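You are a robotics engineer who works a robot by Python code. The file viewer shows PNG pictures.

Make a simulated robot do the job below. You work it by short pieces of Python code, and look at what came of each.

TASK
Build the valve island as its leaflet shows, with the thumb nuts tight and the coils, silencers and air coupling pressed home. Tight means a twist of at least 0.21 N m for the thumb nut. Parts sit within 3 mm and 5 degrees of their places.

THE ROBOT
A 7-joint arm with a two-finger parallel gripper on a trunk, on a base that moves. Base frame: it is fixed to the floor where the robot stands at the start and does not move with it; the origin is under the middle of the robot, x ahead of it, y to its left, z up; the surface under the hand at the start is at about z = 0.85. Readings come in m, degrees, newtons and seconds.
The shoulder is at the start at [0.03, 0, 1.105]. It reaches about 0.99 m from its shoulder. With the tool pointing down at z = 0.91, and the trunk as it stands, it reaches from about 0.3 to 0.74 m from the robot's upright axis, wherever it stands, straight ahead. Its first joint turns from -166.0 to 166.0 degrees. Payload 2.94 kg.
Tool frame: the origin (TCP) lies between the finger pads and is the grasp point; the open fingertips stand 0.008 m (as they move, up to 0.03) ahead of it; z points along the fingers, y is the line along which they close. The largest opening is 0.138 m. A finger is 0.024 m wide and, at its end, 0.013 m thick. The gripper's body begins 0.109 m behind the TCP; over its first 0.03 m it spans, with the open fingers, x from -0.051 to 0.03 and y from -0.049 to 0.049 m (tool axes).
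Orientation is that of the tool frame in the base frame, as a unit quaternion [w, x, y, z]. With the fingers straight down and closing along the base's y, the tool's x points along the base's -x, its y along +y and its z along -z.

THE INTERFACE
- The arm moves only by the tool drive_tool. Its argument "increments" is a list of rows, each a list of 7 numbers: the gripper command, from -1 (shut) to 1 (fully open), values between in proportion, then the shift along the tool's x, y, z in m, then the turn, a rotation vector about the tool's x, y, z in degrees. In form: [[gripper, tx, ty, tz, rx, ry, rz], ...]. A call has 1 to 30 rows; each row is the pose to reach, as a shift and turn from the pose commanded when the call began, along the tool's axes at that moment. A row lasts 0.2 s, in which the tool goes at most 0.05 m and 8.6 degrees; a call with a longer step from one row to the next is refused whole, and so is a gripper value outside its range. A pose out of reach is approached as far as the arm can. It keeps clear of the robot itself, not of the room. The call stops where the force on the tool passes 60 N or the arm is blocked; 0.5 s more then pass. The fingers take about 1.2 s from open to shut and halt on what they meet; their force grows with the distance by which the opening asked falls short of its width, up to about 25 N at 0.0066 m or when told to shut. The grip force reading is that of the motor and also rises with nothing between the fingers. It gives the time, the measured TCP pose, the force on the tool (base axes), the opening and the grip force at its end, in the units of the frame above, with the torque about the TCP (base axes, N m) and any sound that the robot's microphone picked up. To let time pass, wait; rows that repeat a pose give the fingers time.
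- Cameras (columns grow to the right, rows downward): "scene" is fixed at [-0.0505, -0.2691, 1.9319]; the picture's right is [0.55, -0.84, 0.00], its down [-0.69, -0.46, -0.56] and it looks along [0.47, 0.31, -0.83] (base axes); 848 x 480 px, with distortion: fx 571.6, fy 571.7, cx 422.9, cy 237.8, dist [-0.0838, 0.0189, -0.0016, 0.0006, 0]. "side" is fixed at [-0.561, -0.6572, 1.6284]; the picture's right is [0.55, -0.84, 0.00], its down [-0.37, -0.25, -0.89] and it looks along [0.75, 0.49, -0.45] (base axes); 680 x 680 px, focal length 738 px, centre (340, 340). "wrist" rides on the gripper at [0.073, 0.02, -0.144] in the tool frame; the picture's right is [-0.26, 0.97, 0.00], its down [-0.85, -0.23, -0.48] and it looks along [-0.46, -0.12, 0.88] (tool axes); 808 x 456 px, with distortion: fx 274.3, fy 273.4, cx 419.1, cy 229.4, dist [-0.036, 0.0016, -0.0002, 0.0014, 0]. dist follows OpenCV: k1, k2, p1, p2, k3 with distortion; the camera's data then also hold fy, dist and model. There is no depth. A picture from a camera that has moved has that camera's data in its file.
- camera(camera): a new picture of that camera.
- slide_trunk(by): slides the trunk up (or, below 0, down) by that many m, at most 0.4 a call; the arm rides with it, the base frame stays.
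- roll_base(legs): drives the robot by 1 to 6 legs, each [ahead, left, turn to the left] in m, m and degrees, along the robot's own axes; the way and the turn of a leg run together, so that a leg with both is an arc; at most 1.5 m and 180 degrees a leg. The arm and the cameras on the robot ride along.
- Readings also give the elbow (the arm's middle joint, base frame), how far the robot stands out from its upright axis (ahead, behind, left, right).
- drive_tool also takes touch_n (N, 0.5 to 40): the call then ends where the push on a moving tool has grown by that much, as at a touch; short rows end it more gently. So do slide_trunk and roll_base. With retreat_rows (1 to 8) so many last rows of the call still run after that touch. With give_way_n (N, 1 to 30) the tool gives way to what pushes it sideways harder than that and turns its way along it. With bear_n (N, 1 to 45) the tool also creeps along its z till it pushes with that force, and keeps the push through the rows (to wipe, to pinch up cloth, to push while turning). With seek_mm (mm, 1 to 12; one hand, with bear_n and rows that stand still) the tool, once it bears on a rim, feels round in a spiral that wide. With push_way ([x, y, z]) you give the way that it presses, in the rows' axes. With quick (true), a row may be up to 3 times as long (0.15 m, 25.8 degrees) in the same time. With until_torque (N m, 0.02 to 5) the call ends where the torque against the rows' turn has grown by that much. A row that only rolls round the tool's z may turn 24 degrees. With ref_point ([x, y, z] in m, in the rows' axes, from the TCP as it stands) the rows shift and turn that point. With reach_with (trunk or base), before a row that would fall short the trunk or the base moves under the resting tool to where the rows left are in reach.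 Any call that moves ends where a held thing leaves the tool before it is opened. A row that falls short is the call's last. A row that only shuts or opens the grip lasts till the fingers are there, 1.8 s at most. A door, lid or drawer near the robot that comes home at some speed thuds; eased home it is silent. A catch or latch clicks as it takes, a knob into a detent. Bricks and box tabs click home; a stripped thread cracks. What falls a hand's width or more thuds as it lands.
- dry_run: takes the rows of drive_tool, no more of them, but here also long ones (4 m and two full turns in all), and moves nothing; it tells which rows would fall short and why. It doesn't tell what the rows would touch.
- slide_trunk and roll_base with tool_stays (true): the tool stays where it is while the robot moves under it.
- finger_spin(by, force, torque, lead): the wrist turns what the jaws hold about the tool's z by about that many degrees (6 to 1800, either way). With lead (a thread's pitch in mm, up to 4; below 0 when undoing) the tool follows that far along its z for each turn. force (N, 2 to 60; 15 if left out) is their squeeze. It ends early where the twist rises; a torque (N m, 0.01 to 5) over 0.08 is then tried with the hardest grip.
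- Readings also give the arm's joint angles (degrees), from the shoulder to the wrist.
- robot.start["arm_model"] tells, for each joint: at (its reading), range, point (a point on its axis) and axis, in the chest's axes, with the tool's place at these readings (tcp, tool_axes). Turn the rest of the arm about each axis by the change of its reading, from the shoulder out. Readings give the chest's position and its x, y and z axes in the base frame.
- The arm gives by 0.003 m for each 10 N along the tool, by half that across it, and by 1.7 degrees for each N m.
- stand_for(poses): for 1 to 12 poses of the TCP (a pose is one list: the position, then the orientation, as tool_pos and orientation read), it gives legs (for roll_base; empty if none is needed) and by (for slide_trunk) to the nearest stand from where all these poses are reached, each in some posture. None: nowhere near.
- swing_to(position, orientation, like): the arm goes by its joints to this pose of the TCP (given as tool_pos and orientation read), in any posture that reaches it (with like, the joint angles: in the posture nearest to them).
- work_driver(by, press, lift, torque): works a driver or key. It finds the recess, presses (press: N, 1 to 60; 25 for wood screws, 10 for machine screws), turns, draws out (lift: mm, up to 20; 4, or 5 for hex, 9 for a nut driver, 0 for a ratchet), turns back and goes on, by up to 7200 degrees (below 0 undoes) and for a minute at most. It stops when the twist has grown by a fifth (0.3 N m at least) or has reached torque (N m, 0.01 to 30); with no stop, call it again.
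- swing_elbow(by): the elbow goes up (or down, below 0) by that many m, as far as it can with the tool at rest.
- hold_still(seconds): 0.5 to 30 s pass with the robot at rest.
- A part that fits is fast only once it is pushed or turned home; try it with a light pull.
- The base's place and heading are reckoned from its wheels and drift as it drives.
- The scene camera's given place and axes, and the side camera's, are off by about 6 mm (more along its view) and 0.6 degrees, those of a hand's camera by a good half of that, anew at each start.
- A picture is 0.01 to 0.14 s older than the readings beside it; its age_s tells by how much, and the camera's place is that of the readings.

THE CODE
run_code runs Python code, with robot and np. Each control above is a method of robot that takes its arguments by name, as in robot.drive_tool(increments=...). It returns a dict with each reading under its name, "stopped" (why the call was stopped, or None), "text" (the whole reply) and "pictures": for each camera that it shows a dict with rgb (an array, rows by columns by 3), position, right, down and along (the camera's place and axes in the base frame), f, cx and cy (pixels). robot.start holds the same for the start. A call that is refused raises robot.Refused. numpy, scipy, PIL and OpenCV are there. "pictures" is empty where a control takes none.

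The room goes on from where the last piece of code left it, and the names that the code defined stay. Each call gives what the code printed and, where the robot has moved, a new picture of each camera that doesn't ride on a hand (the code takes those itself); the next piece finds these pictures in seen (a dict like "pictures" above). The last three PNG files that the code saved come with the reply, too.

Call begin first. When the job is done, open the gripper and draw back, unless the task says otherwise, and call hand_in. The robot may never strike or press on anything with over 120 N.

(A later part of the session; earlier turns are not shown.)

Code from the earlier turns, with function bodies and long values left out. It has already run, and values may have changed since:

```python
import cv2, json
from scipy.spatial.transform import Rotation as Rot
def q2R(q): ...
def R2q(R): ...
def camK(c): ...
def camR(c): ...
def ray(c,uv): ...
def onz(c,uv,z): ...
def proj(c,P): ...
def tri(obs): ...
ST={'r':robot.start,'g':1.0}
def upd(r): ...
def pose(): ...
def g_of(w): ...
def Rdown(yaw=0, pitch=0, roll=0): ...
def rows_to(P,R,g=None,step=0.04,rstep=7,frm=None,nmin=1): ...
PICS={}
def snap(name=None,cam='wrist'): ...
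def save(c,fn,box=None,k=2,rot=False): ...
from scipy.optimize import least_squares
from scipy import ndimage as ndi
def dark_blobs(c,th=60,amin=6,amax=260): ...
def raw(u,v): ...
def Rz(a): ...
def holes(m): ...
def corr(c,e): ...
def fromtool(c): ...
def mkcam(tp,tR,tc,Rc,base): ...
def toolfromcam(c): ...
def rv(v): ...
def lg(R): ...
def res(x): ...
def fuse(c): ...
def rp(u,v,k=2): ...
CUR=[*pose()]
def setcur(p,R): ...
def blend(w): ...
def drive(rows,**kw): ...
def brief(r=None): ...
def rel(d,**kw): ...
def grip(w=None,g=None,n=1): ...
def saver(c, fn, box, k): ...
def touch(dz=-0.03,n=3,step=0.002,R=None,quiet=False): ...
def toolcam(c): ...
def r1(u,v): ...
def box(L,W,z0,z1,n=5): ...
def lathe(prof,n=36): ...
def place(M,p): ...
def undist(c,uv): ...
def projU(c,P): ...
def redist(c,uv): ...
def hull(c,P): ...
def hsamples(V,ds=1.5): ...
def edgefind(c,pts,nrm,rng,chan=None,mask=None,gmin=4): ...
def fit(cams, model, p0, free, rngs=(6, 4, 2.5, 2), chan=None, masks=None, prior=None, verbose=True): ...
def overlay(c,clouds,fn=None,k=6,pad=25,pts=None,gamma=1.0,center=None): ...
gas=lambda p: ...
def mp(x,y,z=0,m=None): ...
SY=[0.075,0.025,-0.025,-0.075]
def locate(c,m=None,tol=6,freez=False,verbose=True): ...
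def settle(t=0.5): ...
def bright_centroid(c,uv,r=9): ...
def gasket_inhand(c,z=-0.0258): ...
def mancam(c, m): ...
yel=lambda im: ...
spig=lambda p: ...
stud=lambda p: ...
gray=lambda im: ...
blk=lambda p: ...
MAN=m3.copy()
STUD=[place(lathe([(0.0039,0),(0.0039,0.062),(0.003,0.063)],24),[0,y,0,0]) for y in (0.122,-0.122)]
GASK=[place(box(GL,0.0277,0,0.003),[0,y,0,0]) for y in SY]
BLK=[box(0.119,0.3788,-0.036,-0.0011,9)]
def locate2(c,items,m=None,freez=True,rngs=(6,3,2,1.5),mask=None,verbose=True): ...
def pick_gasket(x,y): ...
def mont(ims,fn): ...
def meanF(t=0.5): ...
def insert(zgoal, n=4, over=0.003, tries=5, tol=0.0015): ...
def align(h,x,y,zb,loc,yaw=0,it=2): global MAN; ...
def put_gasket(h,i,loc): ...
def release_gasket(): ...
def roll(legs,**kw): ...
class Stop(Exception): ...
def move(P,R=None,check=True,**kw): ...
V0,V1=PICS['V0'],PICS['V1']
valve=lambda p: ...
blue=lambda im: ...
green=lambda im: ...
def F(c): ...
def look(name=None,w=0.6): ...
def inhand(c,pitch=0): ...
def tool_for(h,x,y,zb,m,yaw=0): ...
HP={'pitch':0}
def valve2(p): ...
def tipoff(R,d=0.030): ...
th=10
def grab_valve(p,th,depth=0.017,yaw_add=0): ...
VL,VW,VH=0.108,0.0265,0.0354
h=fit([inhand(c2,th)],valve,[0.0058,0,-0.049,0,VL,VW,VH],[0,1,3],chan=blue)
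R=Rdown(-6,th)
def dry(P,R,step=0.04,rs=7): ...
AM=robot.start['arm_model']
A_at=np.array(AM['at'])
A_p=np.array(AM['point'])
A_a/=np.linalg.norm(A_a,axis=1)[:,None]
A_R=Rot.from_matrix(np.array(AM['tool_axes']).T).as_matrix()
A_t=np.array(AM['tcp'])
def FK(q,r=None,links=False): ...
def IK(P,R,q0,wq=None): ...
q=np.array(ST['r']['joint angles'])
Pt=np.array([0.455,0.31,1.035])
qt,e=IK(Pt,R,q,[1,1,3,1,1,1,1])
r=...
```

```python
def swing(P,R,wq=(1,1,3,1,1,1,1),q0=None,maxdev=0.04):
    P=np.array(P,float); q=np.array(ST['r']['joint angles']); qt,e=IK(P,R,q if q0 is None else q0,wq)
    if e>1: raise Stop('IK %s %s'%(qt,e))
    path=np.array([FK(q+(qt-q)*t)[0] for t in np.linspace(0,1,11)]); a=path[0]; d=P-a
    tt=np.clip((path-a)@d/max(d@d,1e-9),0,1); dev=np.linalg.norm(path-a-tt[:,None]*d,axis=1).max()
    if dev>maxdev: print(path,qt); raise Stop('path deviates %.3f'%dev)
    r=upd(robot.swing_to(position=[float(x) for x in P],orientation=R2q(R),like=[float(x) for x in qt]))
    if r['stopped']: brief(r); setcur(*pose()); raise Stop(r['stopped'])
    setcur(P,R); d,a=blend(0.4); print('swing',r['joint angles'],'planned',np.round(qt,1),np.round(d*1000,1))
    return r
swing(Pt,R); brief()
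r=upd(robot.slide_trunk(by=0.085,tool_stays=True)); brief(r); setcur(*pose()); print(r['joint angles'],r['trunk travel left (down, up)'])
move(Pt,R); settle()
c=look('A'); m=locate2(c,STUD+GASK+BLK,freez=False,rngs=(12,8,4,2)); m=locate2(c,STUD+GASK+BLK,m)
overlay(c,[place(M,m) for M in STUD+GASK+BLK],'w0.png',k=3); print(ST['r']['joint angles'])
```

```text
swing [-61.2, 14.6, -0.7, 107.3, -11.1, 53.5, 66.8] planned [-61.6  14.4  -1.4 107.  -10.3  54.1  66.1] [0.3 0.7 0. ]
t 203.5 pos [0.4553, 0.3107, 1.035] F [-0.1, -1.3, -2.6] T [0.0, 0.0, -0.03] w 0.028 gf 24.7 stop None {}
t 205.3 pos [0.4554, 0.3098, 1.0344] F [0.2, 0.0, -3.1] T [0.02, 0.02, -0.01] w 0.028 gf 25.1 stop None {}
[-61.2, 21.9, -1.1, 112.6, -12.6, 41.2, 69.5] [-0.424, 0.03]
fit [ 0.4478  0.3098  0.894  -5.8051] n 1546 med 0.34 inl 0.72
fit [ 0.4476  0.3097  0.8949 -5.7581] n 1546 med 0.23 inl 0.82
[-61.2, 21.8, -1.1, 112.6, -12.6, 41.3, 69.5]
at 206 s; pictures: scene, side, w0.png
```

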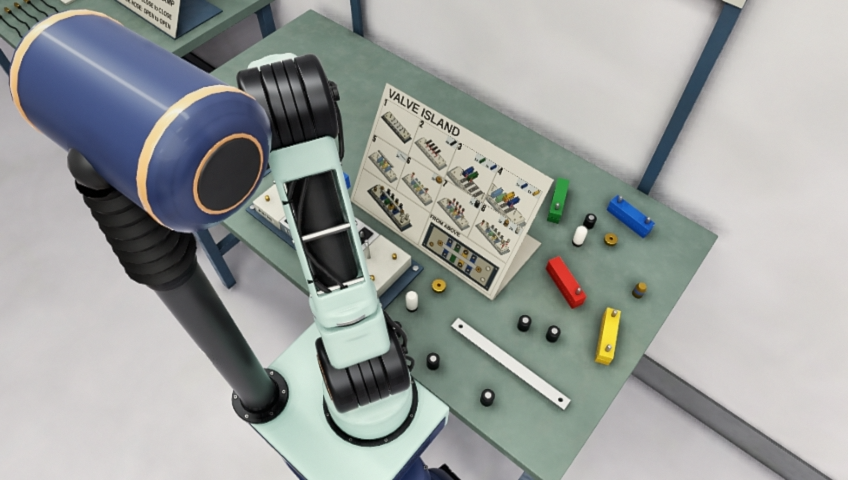

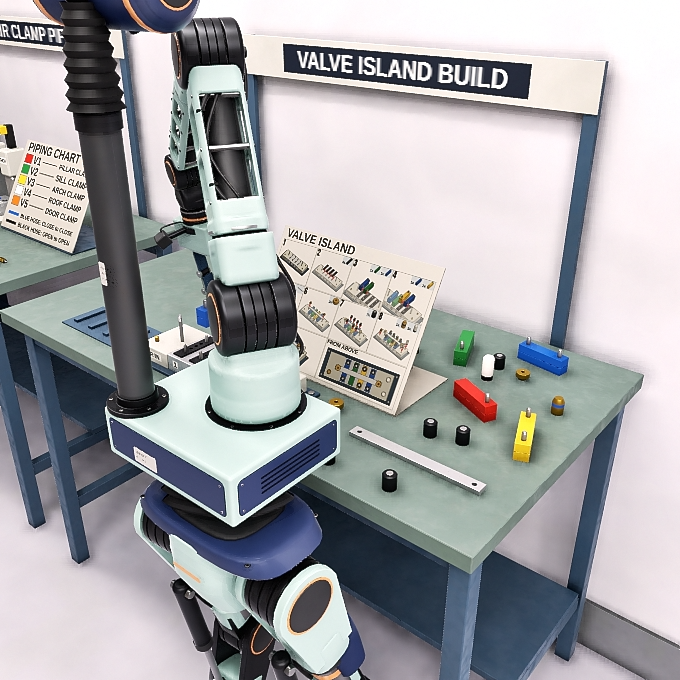

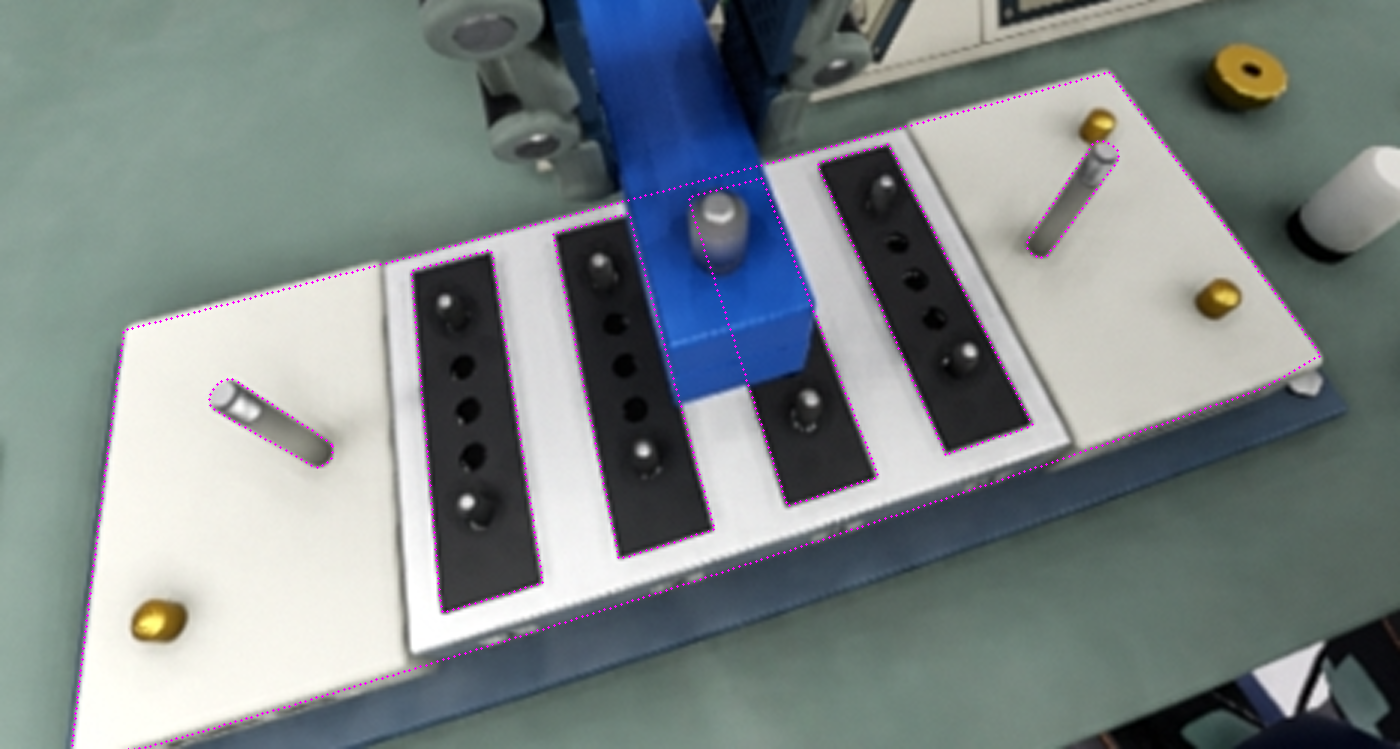

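```python
def fingermask(c,extra=(),dil=3):
    w=ST['r']['gripper_width']/2; tc=toolcam(c); M=np.zeros(c['rgb'].shape[:2],np.uint8)
    zt=0.030-0.022*(w/0.069)**2.5
    for s in (1,-1):
        parts=[[(x,s*(w+y),zt+z) for x in (-.013,.013) for y,z in ((0,0),(.013,0),(0,-.03),(.014,-.03))],
               [(x,s*(w+y),zt+z) for x in (-.017,.017) for y,z in ((0,-.02),(.02,-.016),(.024,-.03),(0,-.07),(.03,-.06),(.03,-.08))],
               [(x,s*y,z) for x in (-.017,.017) for y,z in ((w,zt-.07),(w+.03,zt-.07),(.02,-.109),(.052,-.109))]]
        for P in parts:
            V=redist(tc,hsamples(hull(tc,np.array(P))[0],4)[0]); cv2.fillPoly(M,[V.round().astype(np.int32)],1)
    M[350:]=1
    for P in extra:
        V=redist(c,hsamples(hull(c,P)[0],3)[0]); cv2.fillPoly(M,[V.round().astype(np.int32)],1)
    return ndi.binary_dilation(M>0,iterations=dil)
def held_world(clouds):
    # clouds in the level hand frame -> world
    Rh=CUR[1]@Rdown(0,HP['pitch']).T; return [P@Rh.T+CUR[0] for P in clouds]
def align(h,x,y,zb,loc,yaw=0,it=3,gain=0.8):
    global MAN
    for i in range(it):
        c=look('A'); m=loc(c); MAN=m.copy()
        P,R=tool_for(h,x,y,zb,m,yaw); d=P-CUR[0]; a=lg(R@CUR[1].T)
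        print('  corr mm',np.round(d*1000,2),'rot',np.round(a,2))
        if np.linalg.norm(d[:2])<0.00035 and abs(a[2])<0.25: break
        move(CUR[0]+d*[gain,gain,1],R,step=0.003); settle()
    return c
MAN=m.copy()
h=fit([inhand(c,th)],valve,h,[0,1,3],chan=blue,rngs=(3,2))
P,R=tool_for(h,0,SY[0],0.032,MAN); move([P[0],P[1],1.02],R); move(P,R,step=0.02); rel([0,0,-0.004],step=0.002); settle()
loc=lambda c:locate2(c,STUD+GASK+BLK,mask=fingermask(c,held_world(valve(h))),rngs=(4,2,1.5))
c=align(h,0,SY[0],0.025,loc)
ok=insert(MAN[2]+0.003-h[2],n=4); print(ok); brief()
c=look(); overlay(c,[place(M,MAN) for M in GASK]+valve([*mp(0,SY[0],0.003),MAN[3],VL,VW,VH]),'w0.png',k=4)
```

```text
fit [ 0.0058  0.     -0.049  -0.3978  0.108   0.0265  0.0354] n 263 med 0.3 inl 0.93
fit [ 0.4479  0.3095  0.8956 -5.6142] n 1337 med 0.29 inl 0.84
  corr mm [ 0.09 -0.44 -2.86] rot [-0.13 -0.04  0.24]
fit [ 0.4468  0.3104  0.8949 -5.9416] n 1374 med 0.19 inl 0.89
  corr mm [-0.7   0.82 -0.64] rot [ 0.    0.   -0.33]
fit [ 0.4477  0.3107  0.8951 -5.7834] n 1348 med 0.2 inl 0.89
  corr mm [0.64 0.46 0.22] rot [-0.    0.    0.16]
  z 0.9572 goal 0.9471 F [-0.59 -0.42 -2.07] stopped
  z 0.9502 goal 0.9471 F [-1.24 -0.38 -0.93] stopped
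  z 0.9503 goal 0.9471 F [-0.52 -0.16 -2.43] stopped
False
t 221.2 pos [0.4485, 0.3854, 0.9503] F [0.3, 0.3, -1.7] T [-0.01, 0.04, 0.04] w 0.028 gf 25.0 stop None {'mean force': [-0.52, -0.16, -2.43]}
at 221 s; pictures: scene, side, w0.png
```

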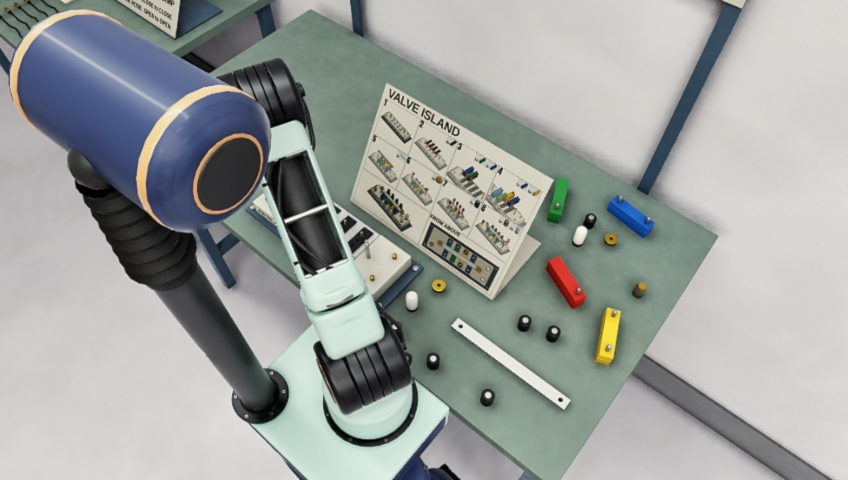

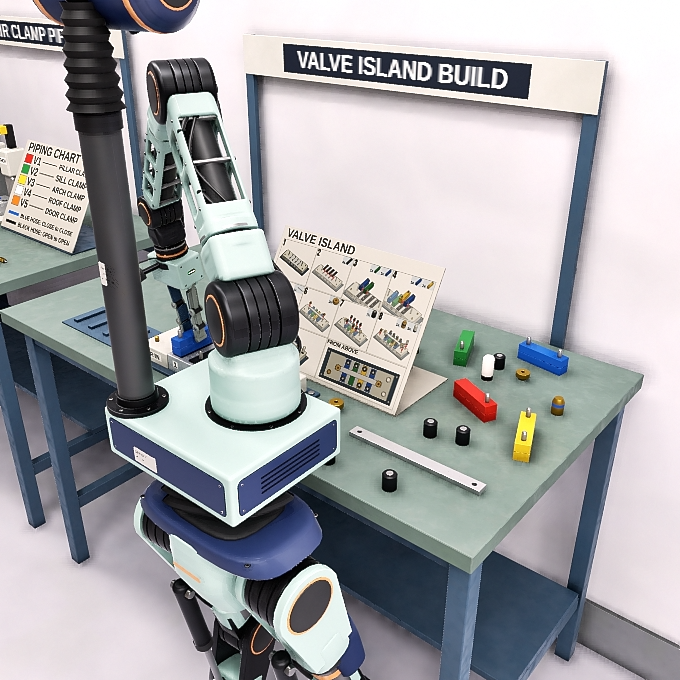

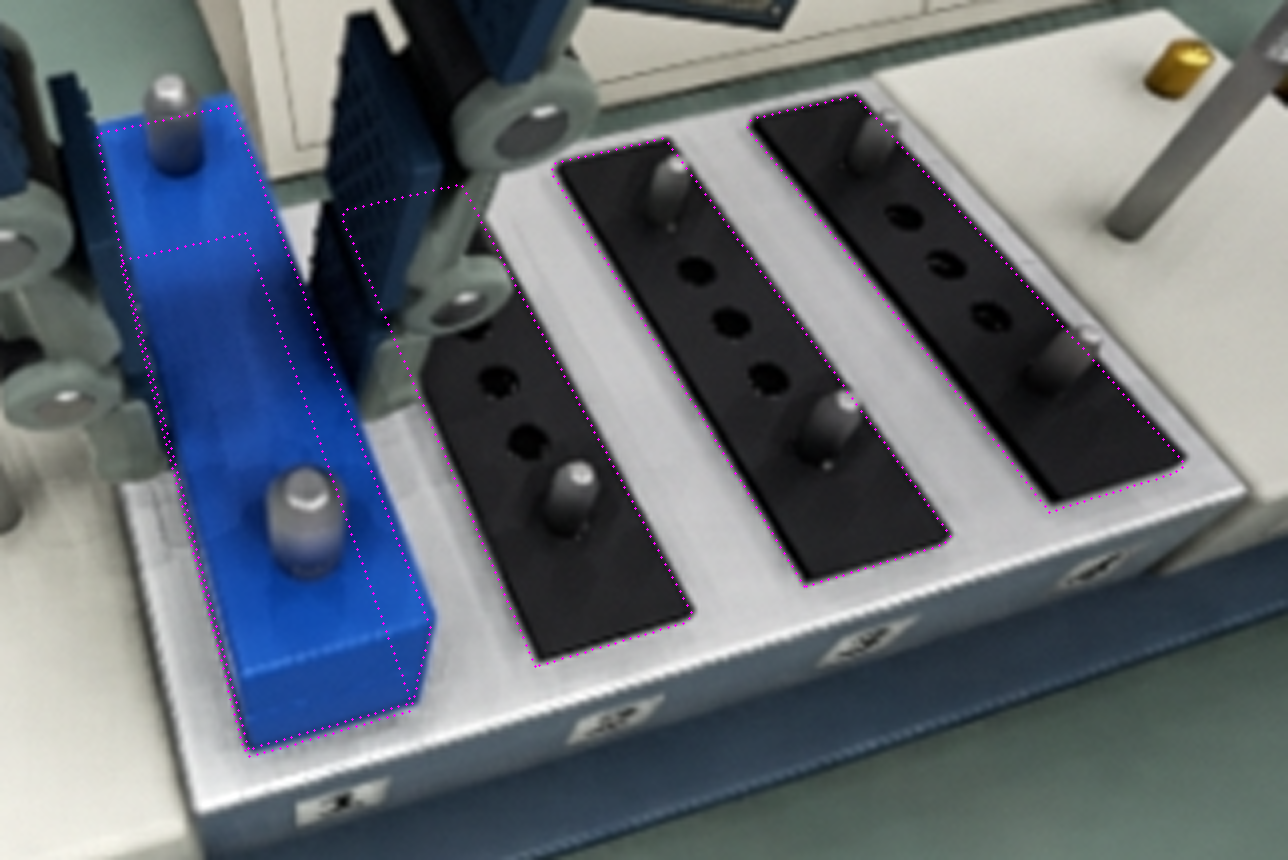

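```python
m=loc(c); print('valve bottom above manifold',CUR[0][2]+h[2]-m[2], 'xy',Rz(-m[3])@(tool_for(h,0,SY[0],0.003,m)[0]-CUR[0]))
r=touch(-0.005,8,0.0007); F_=meanF(); print(F_)
c=look(); m=loc(c); print('valve bottom above manifold',CUR[0][2]+h[2]-m[2], 'xy',Rz(-m[3])@(tool_for(h,0,SY[0],0.003,m)[0]-CUR[0]))
h2=fit([inhand(c,th)],valve,h,[0,1,3],chan=blue,rngs=(3,2))
```

```text
fit [ 0.448   0.3101  0.8956 -5.7281] n 1352 med 0.21 inl 0.86
valve bottom above manifold 0.005702623337778823 xy [ 0.0009 -0.0002 -0.0027]
t 223.1 pos [0.4485, 0.3854, 0.9502] F [0.2, 0.5, 0.4] T [0.08, 0.05, -0.03] w 0.028 gf 24.7 stop stopped in row 7: the force on the tool changed by as much as was asked; the commanded pose now lies on the row's line, as far along as the tool got {'stopped in row 7': "the force on the tool changed by as much as was asked; the commanded pose now lies on the row's line, as far along as the tool got"}
[ 0.43 -0.04  0.18]
fit [ 0.4481  0.3098  0.8958 -5.7145] n 1350 med 0.27 inl 0.85
valve bottom above manifold 0.005405118184209745 xy [ 0.0009 -0.0004 -0.0024]
fit [ 0.0061  0.     -0.049  -0.2072  0.108   0.0265  0.0354] n 263 med 0.16 inl 0.87
at 224 s; pictures: scene, side
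```

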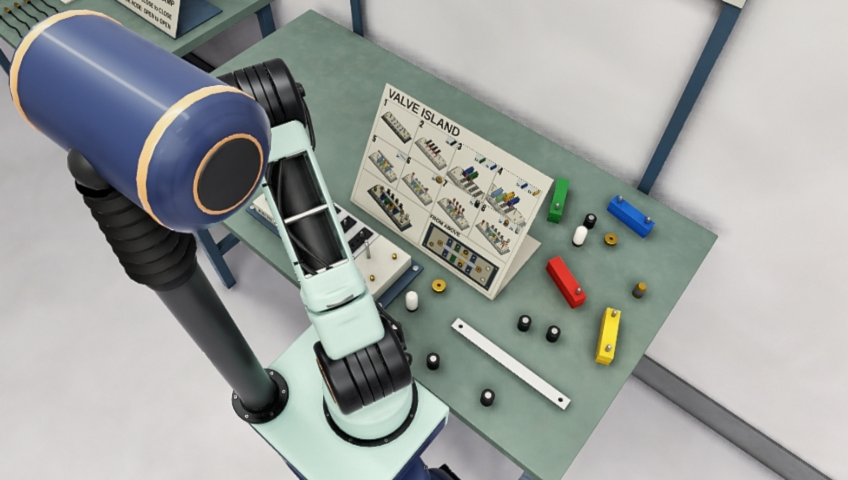

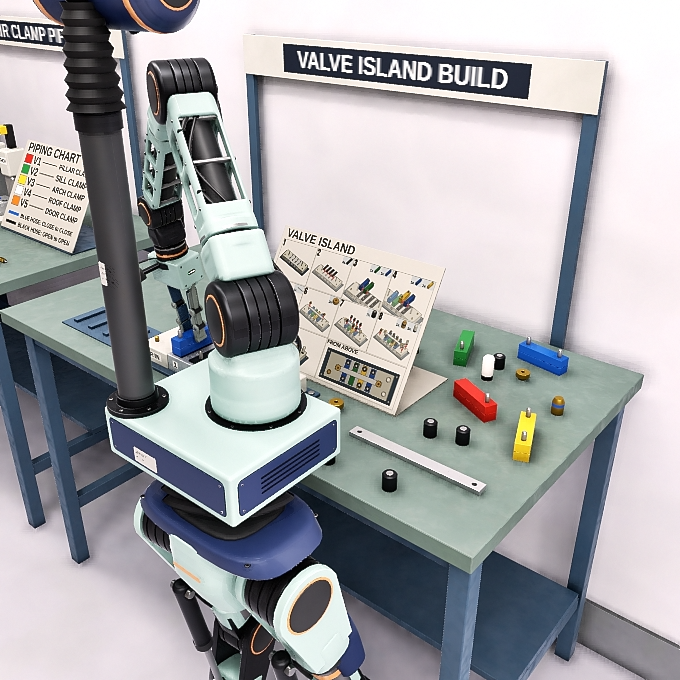

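```python
VL,VW,VH=0.1093,0.0269,0.0359
grip(0.037); rel([0,0,0.03],step=0.01); move([*CUR[0][:2],1.01]); grip(0.12)
move(mp(-0.01,0.03,0.115),Rdown(10,15)); settle()
c=look('S1'); VALV=[place(box(VL,VW,0.003,0.003+VH),[0,y,0,0]) for y in SY]
m=locate2(c,STUD+GASK[1:]+BLK,mask=fingermask(c,[place(VALV[0],MAN)]),rngs=(4,2,1.5))
p=fit([c],valve,[*mp(0,SY[0],0.003,m),m[3],VL,VW,VH],[0,1,2,3],chan=blue,rngs=(3,2)); print((Rz(-m[3])@(p[:3]-m[:3]))*1000,p[3]-m[3])
overlay(c,[place(M,m) for M in VALV[:1]+GASK[1:2]],'w0.png',k=6)
```

```text
fit [ 0.4478  0.3106  0.8954 -5.9096] n 1395 med 0.22 inl 0.86
fit [ 0.4556  0.3849  0.9005 -5.6155  0.1093  0.0269  0.0359] n 222 med 0.11 inl 0.95
[ 0.1226 74.752   5.1182] 0.2940892971843079
at 228 s; pictures: scene, side, w0.png
```

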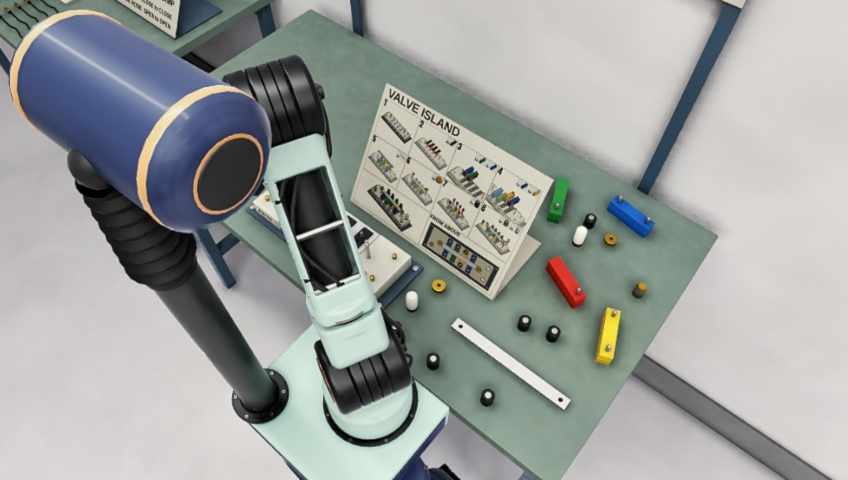

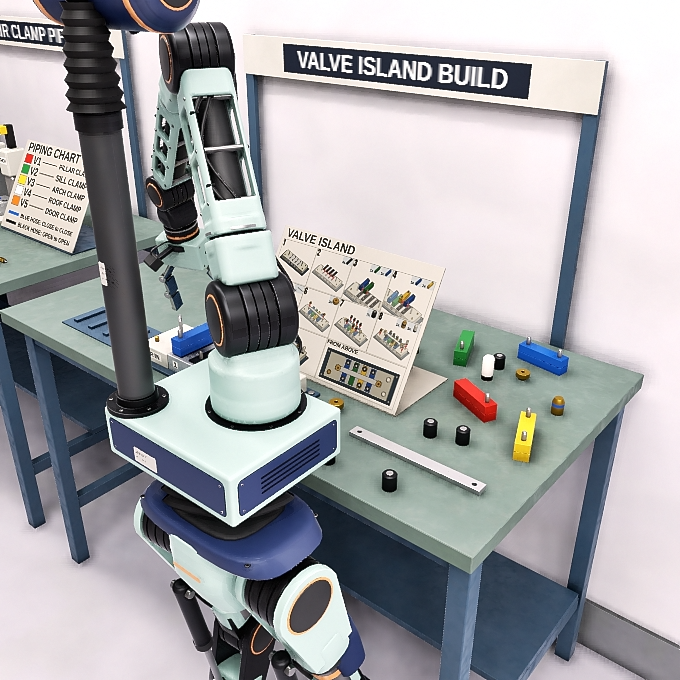

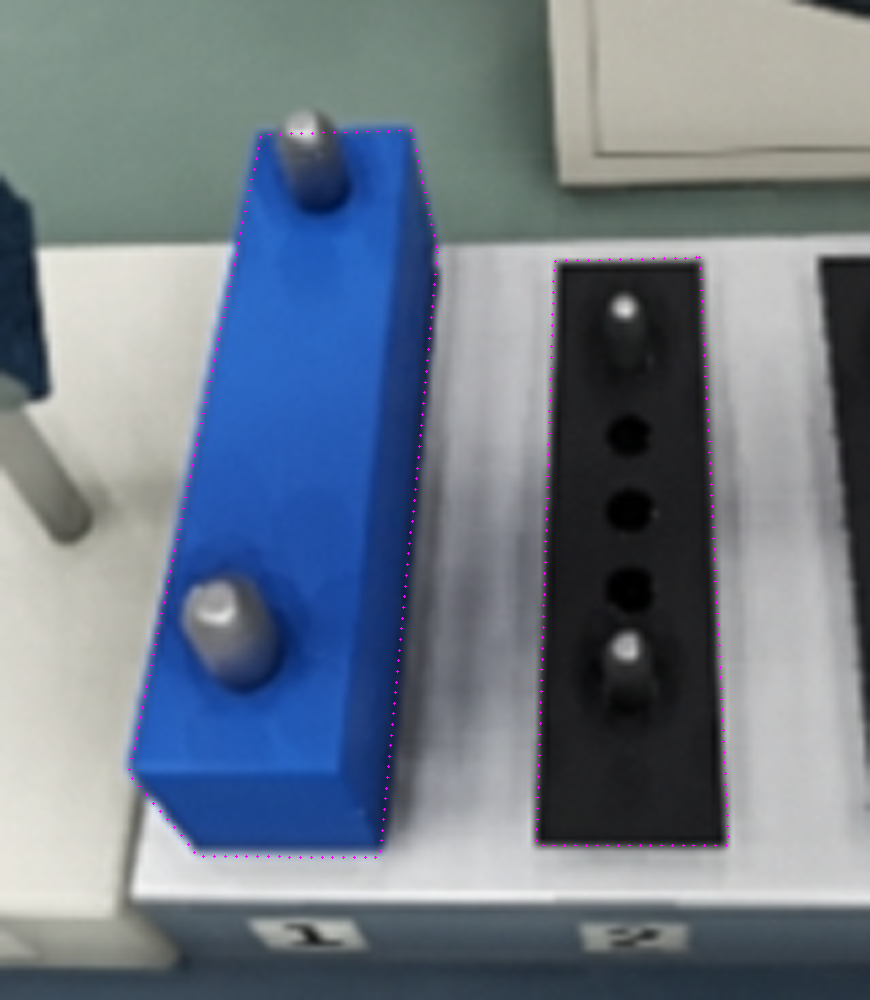

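```python
MAN=m.copy()
grip(0.138)
P1=mp(-0.03,0.10,0.12); R1=Rdown(-40,35); print(dry(P1,R1)); move(P1,R1)
P2=mp(-0.02,0.09,0.105); R2=Rdown(-40,68); print(dry(P2,R2)); move(P2,R2); settle()
c=look('S2'); print(c['position'],ST['r']['joint angles'])
m=locate2(c,STUD+GASK[1:]+BLK,mask=fingermask(c,[place(VALV[0],MAN)]),rngs=(4,2,1.5))
p=fit([c],valve,[*mp(0,SY[0],0.003,m),m[3],VL,VW,VH],[0,1,2,3],chan=blue,rngs=(3,2)); print((Rz(-m[3])@(p[:3]-m[:3]))*1000,p[3]-m[3])
save(c,'w0.png',rot=True,box=(200,0,650,250),k=3.5)
```

```text
every row is in reach
every row is in reach
[0.3292 0.5195 0.9869] [-101.5, 67.7, -25.4, 69.7, -33.1, 85.2, 132.7]
fit [ 0.4478  0.3097  0.896  -5.8386] n 914 med 0.22 inl 0.9
fit [ 0.4564  0.3837  0.8987 -5.9349  0.1093  0.0269  0.0359] n 282 med 0.24 inl 0.95
[ 0.9649 74.423   2.7065] -0.09630770894873653
at 233 s; pictures: scene, side, w0.png
```

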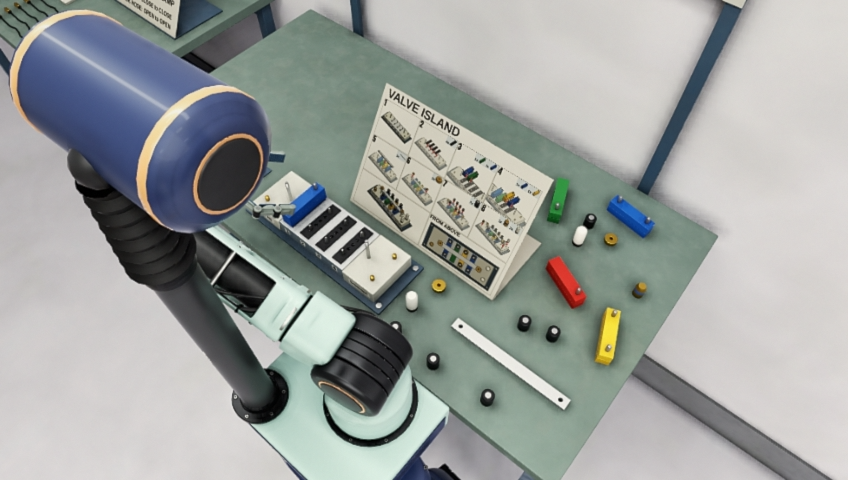

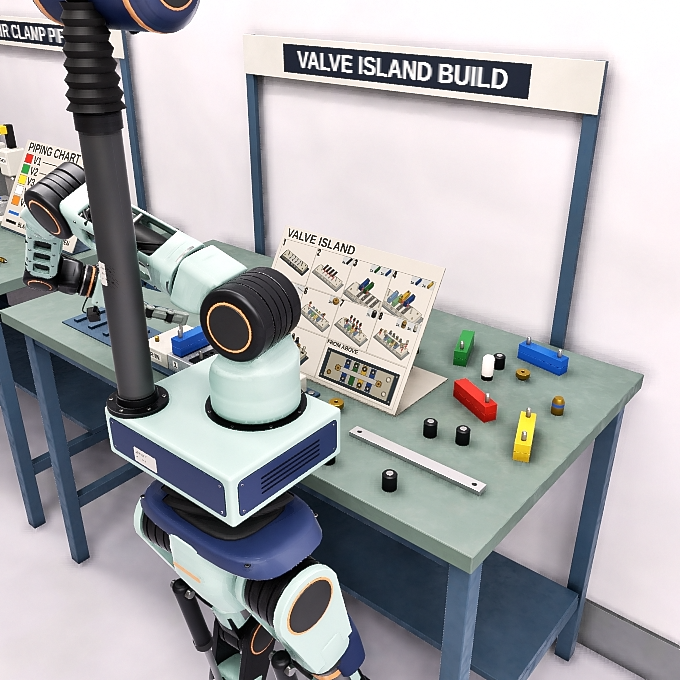

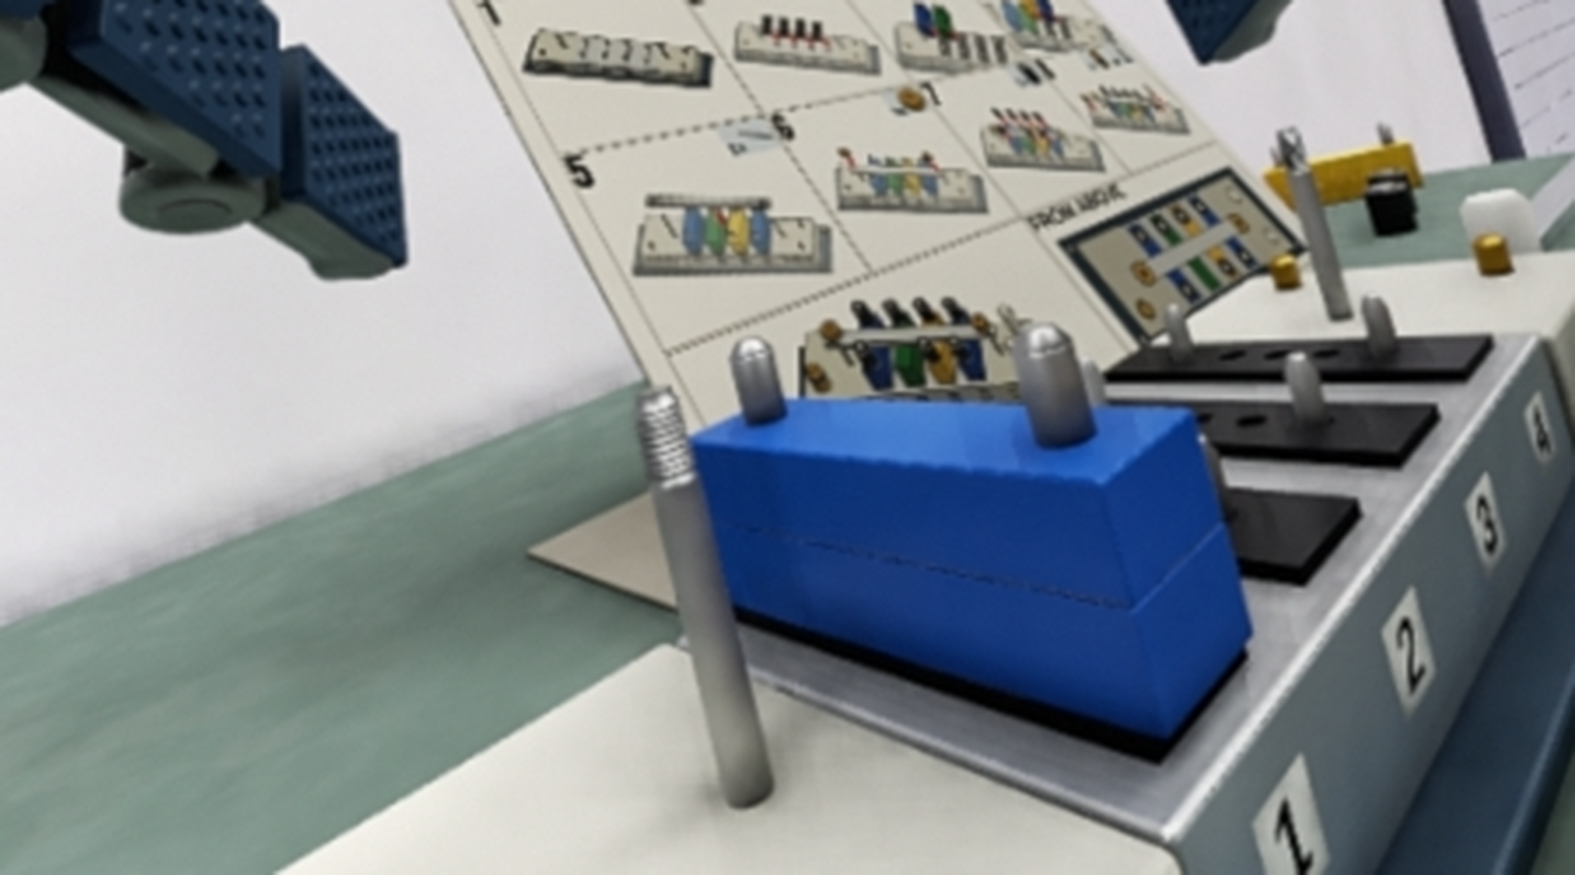

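```python
def tomanifold(c,m):
    d=dict(c); d['position']=Rz(-m[3])@(c['position']-m[:3]); d['right'],d['down'],d['along']=(Rz(-m[3])@camR(c)).T; return d
cS2=tomanifold(c,m); cS1=tomanifold(PICS['S1'],MAN)
pv=fit([cS1,cS2],valve,[0,0.075,0.003,0,VL,VW,VH],[0,1,3,4,5,6],chan=blue,rngs=(3,2,2))
stem=lambda p:[place(lathe([(p[4],0),(p[4],p[5]-0.004),(p[4]-0.002,p[5])]),p)]
for sx in (-1,1): ps=fit([cS1,cS2],stem,[sx*0.04,0.075,0.039,0,0.0045,0.017],[0,1,4,5],chan=lambda im:-blue(im),rngs=(4,3,2))
move(P1,R1); move(mp(0,0.0,0.13),Rdown(-6)); print(ST['r']['joint angles'])
grip(0.06)
move([0.48,0.10,1.03]); print(ST['r']['joint angles'])
move([0.50,-0.20,1.03]); print(ST['r']['joint angles'])
move([0.68,-0.24,1.02],Rdown(-90)); print(ST['r']['joint angles'])
```

```text
fit [-0.001   0.0751  0.003   0.2744  0.1057  0.0272  0.036 ] n 504 med 0.19 inl 0.94
fit [-0.0394  0.0752  0.039   0.      0.0049  0.0189] n 70 med 0.25 inl 1.0
fit [0.0409 0.0757 0.039  0.     0.005  0.0173] n 43 med 0.14 inl 0.88
[-54.4, 24.6, 2.2, 108.8, -1.3, 46.3, 57.2]
[-32.2, 11.7, -3.2, 128.2, 1.5, 39.9, 27.9]
[3.1, 14.9, -17.5, 124.0, 7.1, 42.1, -25.5]
[-6.6, 42.9, -32.1, 85.3, 24.7, 58.8, 52.7]
at 244 s; pictures: scene, side
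```

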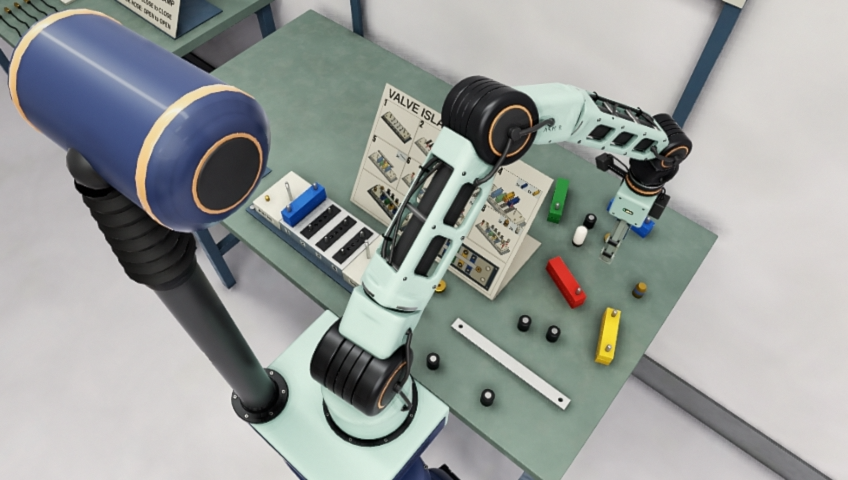

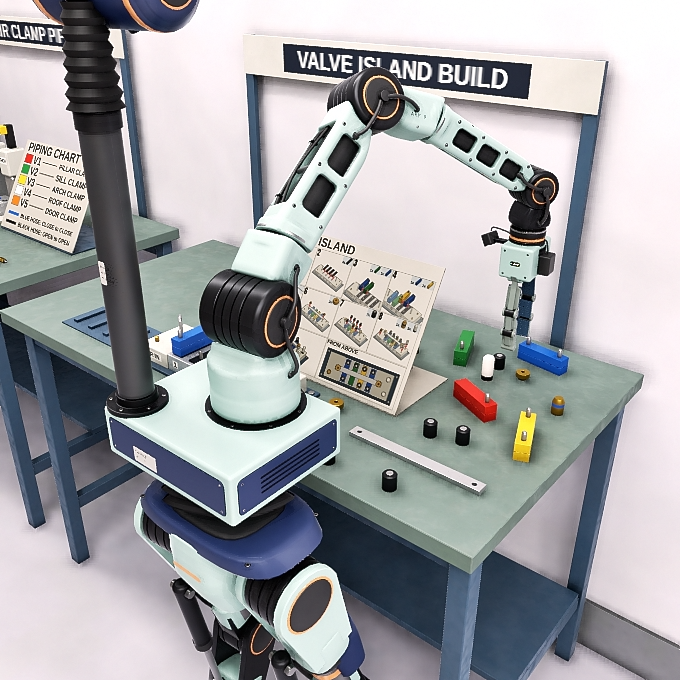

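```python
move([0.76,-0.22,1.01],Rdown(-164.3)); print(ST['r']['joint angles'])
move([0.80,-0.10,1.0]); settle(); ca=look('Gr0'); print(ST['r']['joint angles'],ST['r']['elbow'])
move([0.826,-0.075,0.955]); settle(); cb=look('Gr1'); print(ST['r']['joint angles'],ST['r']['elbow'])
for c in (ca,cb):
    p=fit([c],valve,[0.826,-0.075,0.851,-164.3,VL,VW,VH],[0,1,3],chan=green,masks=[fingermask(c)]); p_=fit([c],valve,p,[0,1,3,4,5,6],chan=green,rngs=(2,2),masks=[fingermask(c)])
p_=fit([ca,cb,F(V1)],valve,p,[0,1,3,4,5,6],chan=green,rngs=(3,2))
mont([overlay(c,valve(p),k=4,pad=50) for c in (ca,cb)],'w0.png')
```

```text
[-11.4, 58.3, -44.0, 64.5, 38.5, 71.0, 128.5]
[-20.7, 61.7, -43.8, 58.7, 39.5, 72.7, 141.0] [0.4757, 0.0148, 1.353]
[-18.8, 69.4, -41.9, 48.2, 40.6, 73.4, 146.0] [0.4956, 0.0118, 1.3023]
fit [   0.828    -0.0754    0.851  -164.3438    0.1093    0.0269    0.0359] n 214 med 0.22 inl 0.66
fit [   0.8243   -0.0737    0.851  -164.2617    0.1181    0.0294    0.0147] n 213 med 0.07 inl 1.0
fit [   0.8248   -0.075     0.851  -164.2245    0.1093    0.0269    0.0359] n 213 med 0.08 inl 0.92
fit [   0.82     -0.0747    0.851  -164.2535    0.1182    0.03      0.0163] n 220 med 0.06 inl 1.0
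fit [   0.8263   -0.0746    0.851  -164.1774    0.1062    0.0266    0.0359] n 555 med 0.17 inl 0.78
at 249 s; pictures: scene, side, w0.png
```

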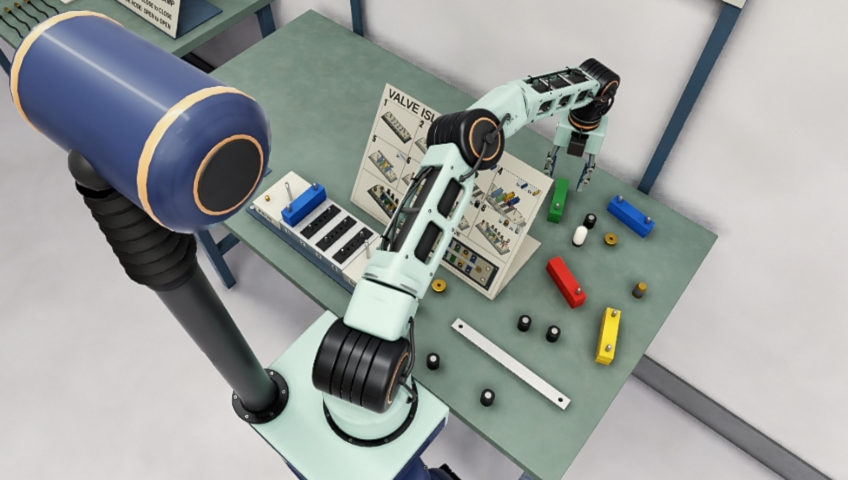

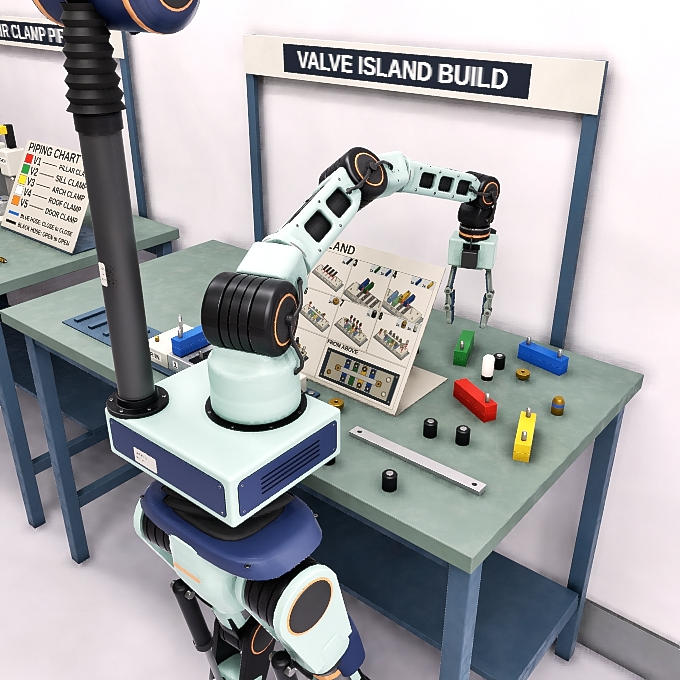

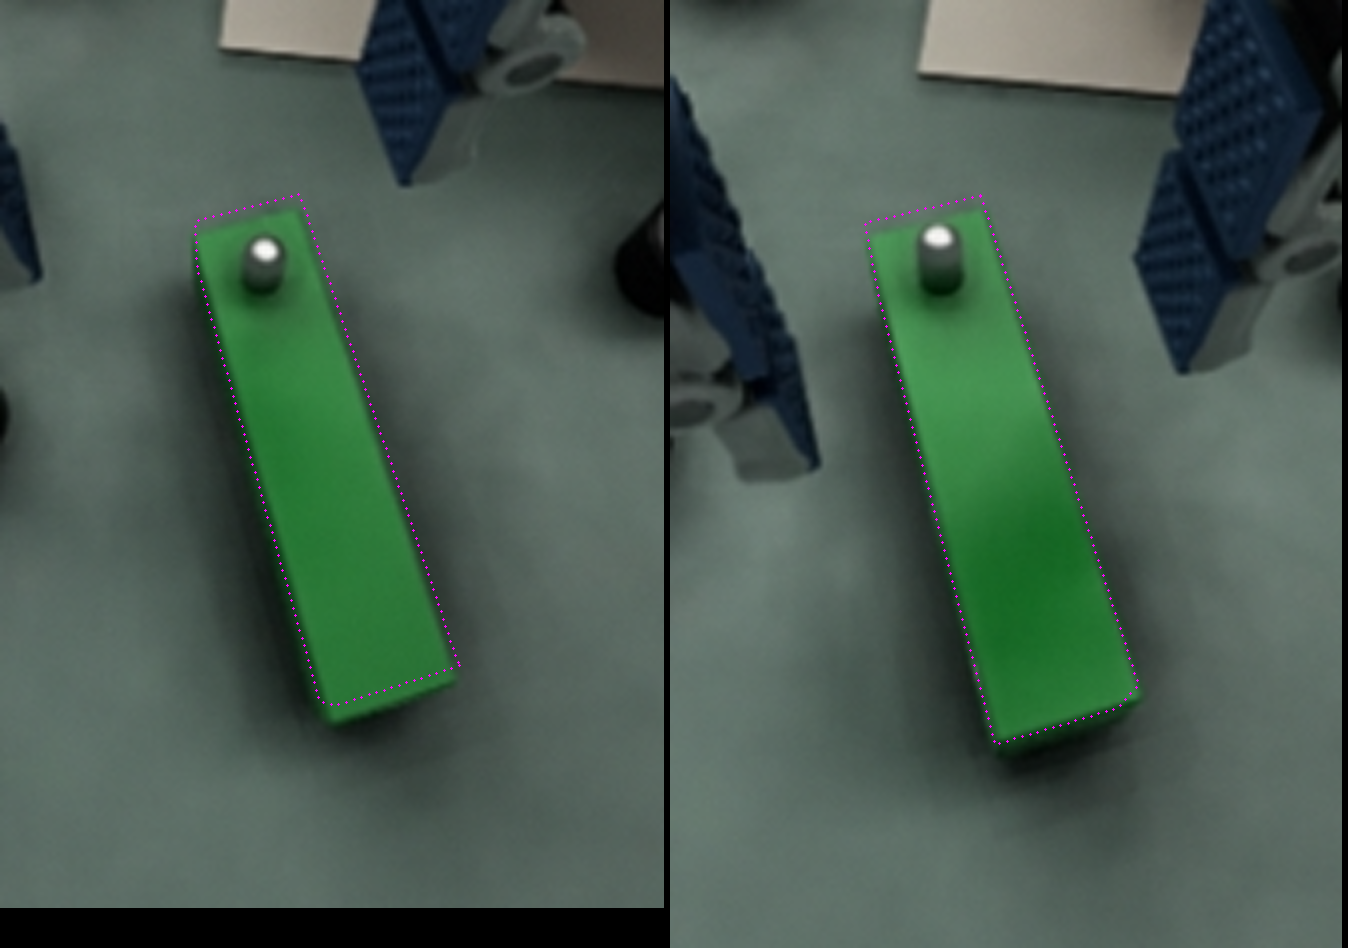

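```python
def vtop(p): return [place(box(p[4],p[5],VH-0.0001,VH),p)]
pv=fit([cS1],vtop,[0,0.075,0.003,0,0.107,0.027],[0,1,3,4,5],rngs=(2.5,2,1.5),chan=lambda im:im[...,2])
pv2=fit([cS1],vtop,[0,0.075,0.003,0,0.107,0.027],[0,1,3,4,5],rngs=(2.5,2,1.5))
ims=[overlay(cS1,vtop(pv2),k=5)]
for c in (ca,cb):
    p=fit([c],vtop,[0.8265,-0.075,0.8505,-164.3,0.107,0.027],[0,1,3,4,5],chan=lambda im:im[...,1]-0.5*im[...,0]-0.2*im[...,2],rngs=(4,3,2),masks=[fingermask(c)])
    ims.append(overlay(c,vtop(p),k=5,gamma=0.7))
mont(ims,'w0.png')
```

```text
fit [-0.0003  0.0745  0.003   0.3448  0.1082  0.0259] n 181 med 0.12 inl 0.99
fit [0.0005 0.0753 0.003  0.307  0.1097 0.0274] n 206 med 0.09 inl 0.97
fit [   0.8282   -0.0759    0.8505 -164.1558    0.109     0.0275] n 213 med 0.07 inl 1.0
fit [   0.8276   -0.0747    0.8505 -164.3325    0.1087    0.0276] n 221 med 0.14 inl 0.98
at 249 s; pictures: w0.png
```

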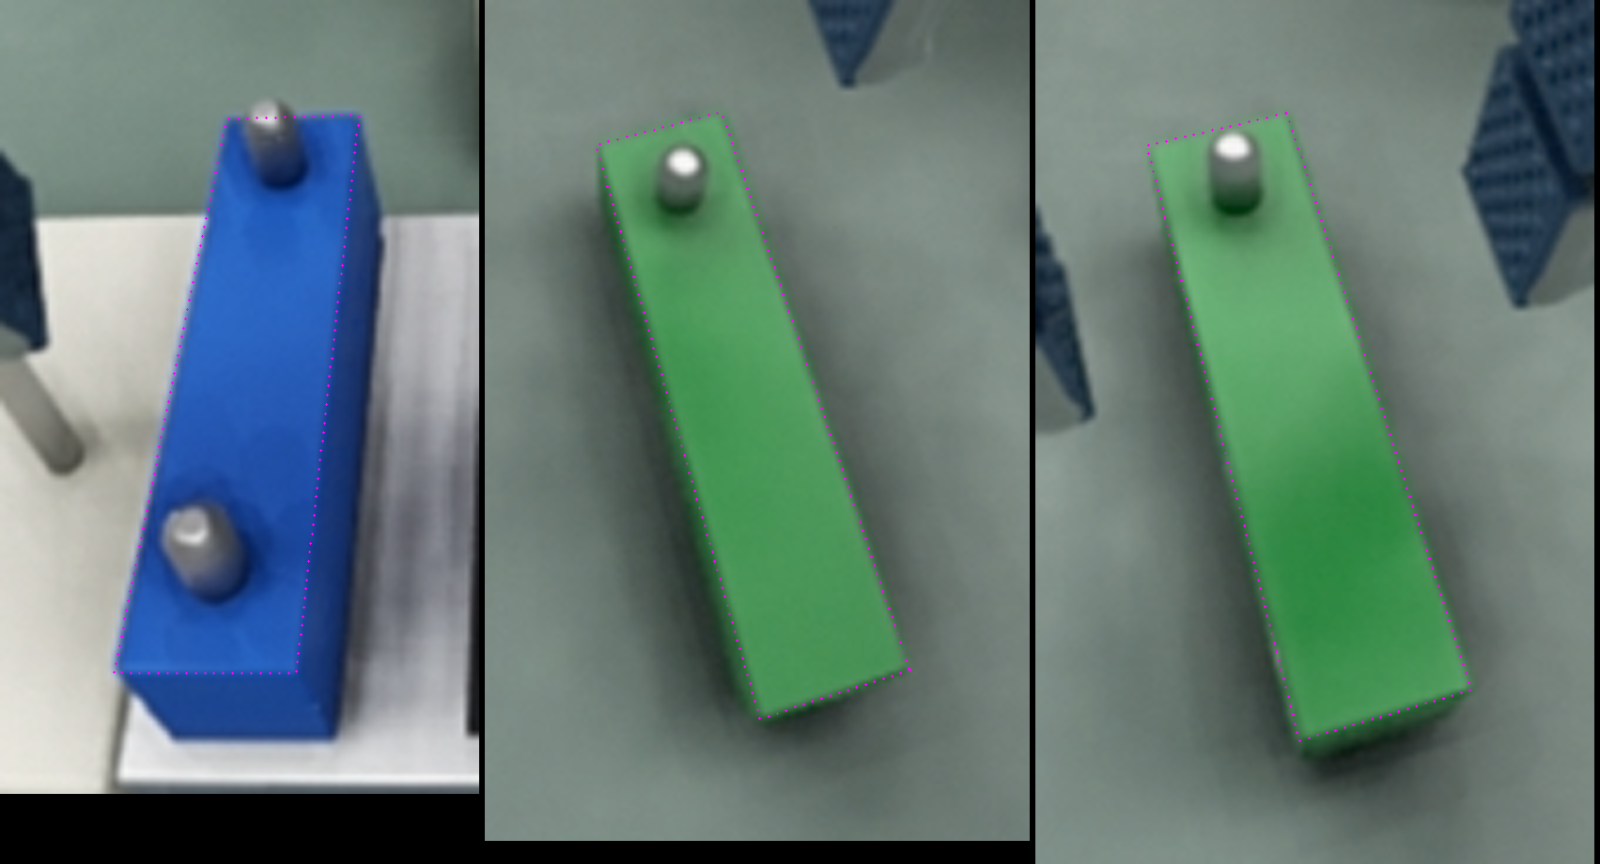

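```python
VL,VW=0.1093,0.0275
gch=lambda im:im[...,1]-0.5*im[...,0]-0.2*im[...,2]
p=fit([cb],vtop,[0.8276,-0.0747,0.8505,-164.3,VL,VW],[0,1,3],chan=gch,rngs=(3,2),masks=[fingermask(cb)])
h0=grab_valve(p,0); th=0
c1=look()
rel([0,0,0.01],step=0.004); print(meanF())
move([0.80,-0.09,1.0],step=0.025); settle()
c2=look()
def inhand_valve(c,h0,chan,th=0):
    ci=inhand(c,th); mk=fingermask(c,dil=1)
    h=fit([ci],vtop,[*h0[:4],VL,VW],[0,1,3],chan=chan,rngs=(4,2),masks=[mk])
    h=fit([ci],vtop,h,[0,1,2,3],chan=chan,rngs=(2,1.5),masks=[mk]); return np.r_[h,VH]
print(h0)
h1=inhand_valve(c1,h0,gch); h=inhand_valve(c2,h0,gch)
mont([overlay(inhand(c),vtop(h),k=4,gamma=0.7) for c in (c1,c2)],'w0.png')
```

```text
fit [   0.8274   -0.0748    0.8505 -164.3543    0.1093    0.0275] n 219 med 0.18 inl 1.0
t 254.7 pos [0.827, -0.0753, 0.8994] F [0.4, -0.5, 0.1] T [-0.02, -0.07, 0.01] w 0.0281 gf 25.0 stop None {'mean force': [-0.12, 0.39, 0.65]}
[-0.07  0.   -2.09]
[np.float64(0.0), np.float64(0.0), np.float64(-0.0494), 0]
fit [-0.0004  0.0006 -0.0494  0.2534  0.1093  0.0275] n 170 med 0.23 inl 0.76
fit [-0.0007  0.0012 -0.0465  0.2726  0.1093  0.0275] n 166 med 0.12 inl 0.95
fit [-0.0001  0.0006 -0.0494  0.9402  0.1093  0.0275] n 169 med 0.57 inl 0.57
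fit [ 0.0007 -0.0004 -0.0563  0.2488  0.1093  0.0275] n 150 med 0.1 inl 0.99
at 258 s; pictures: scene, side, w0.png
```

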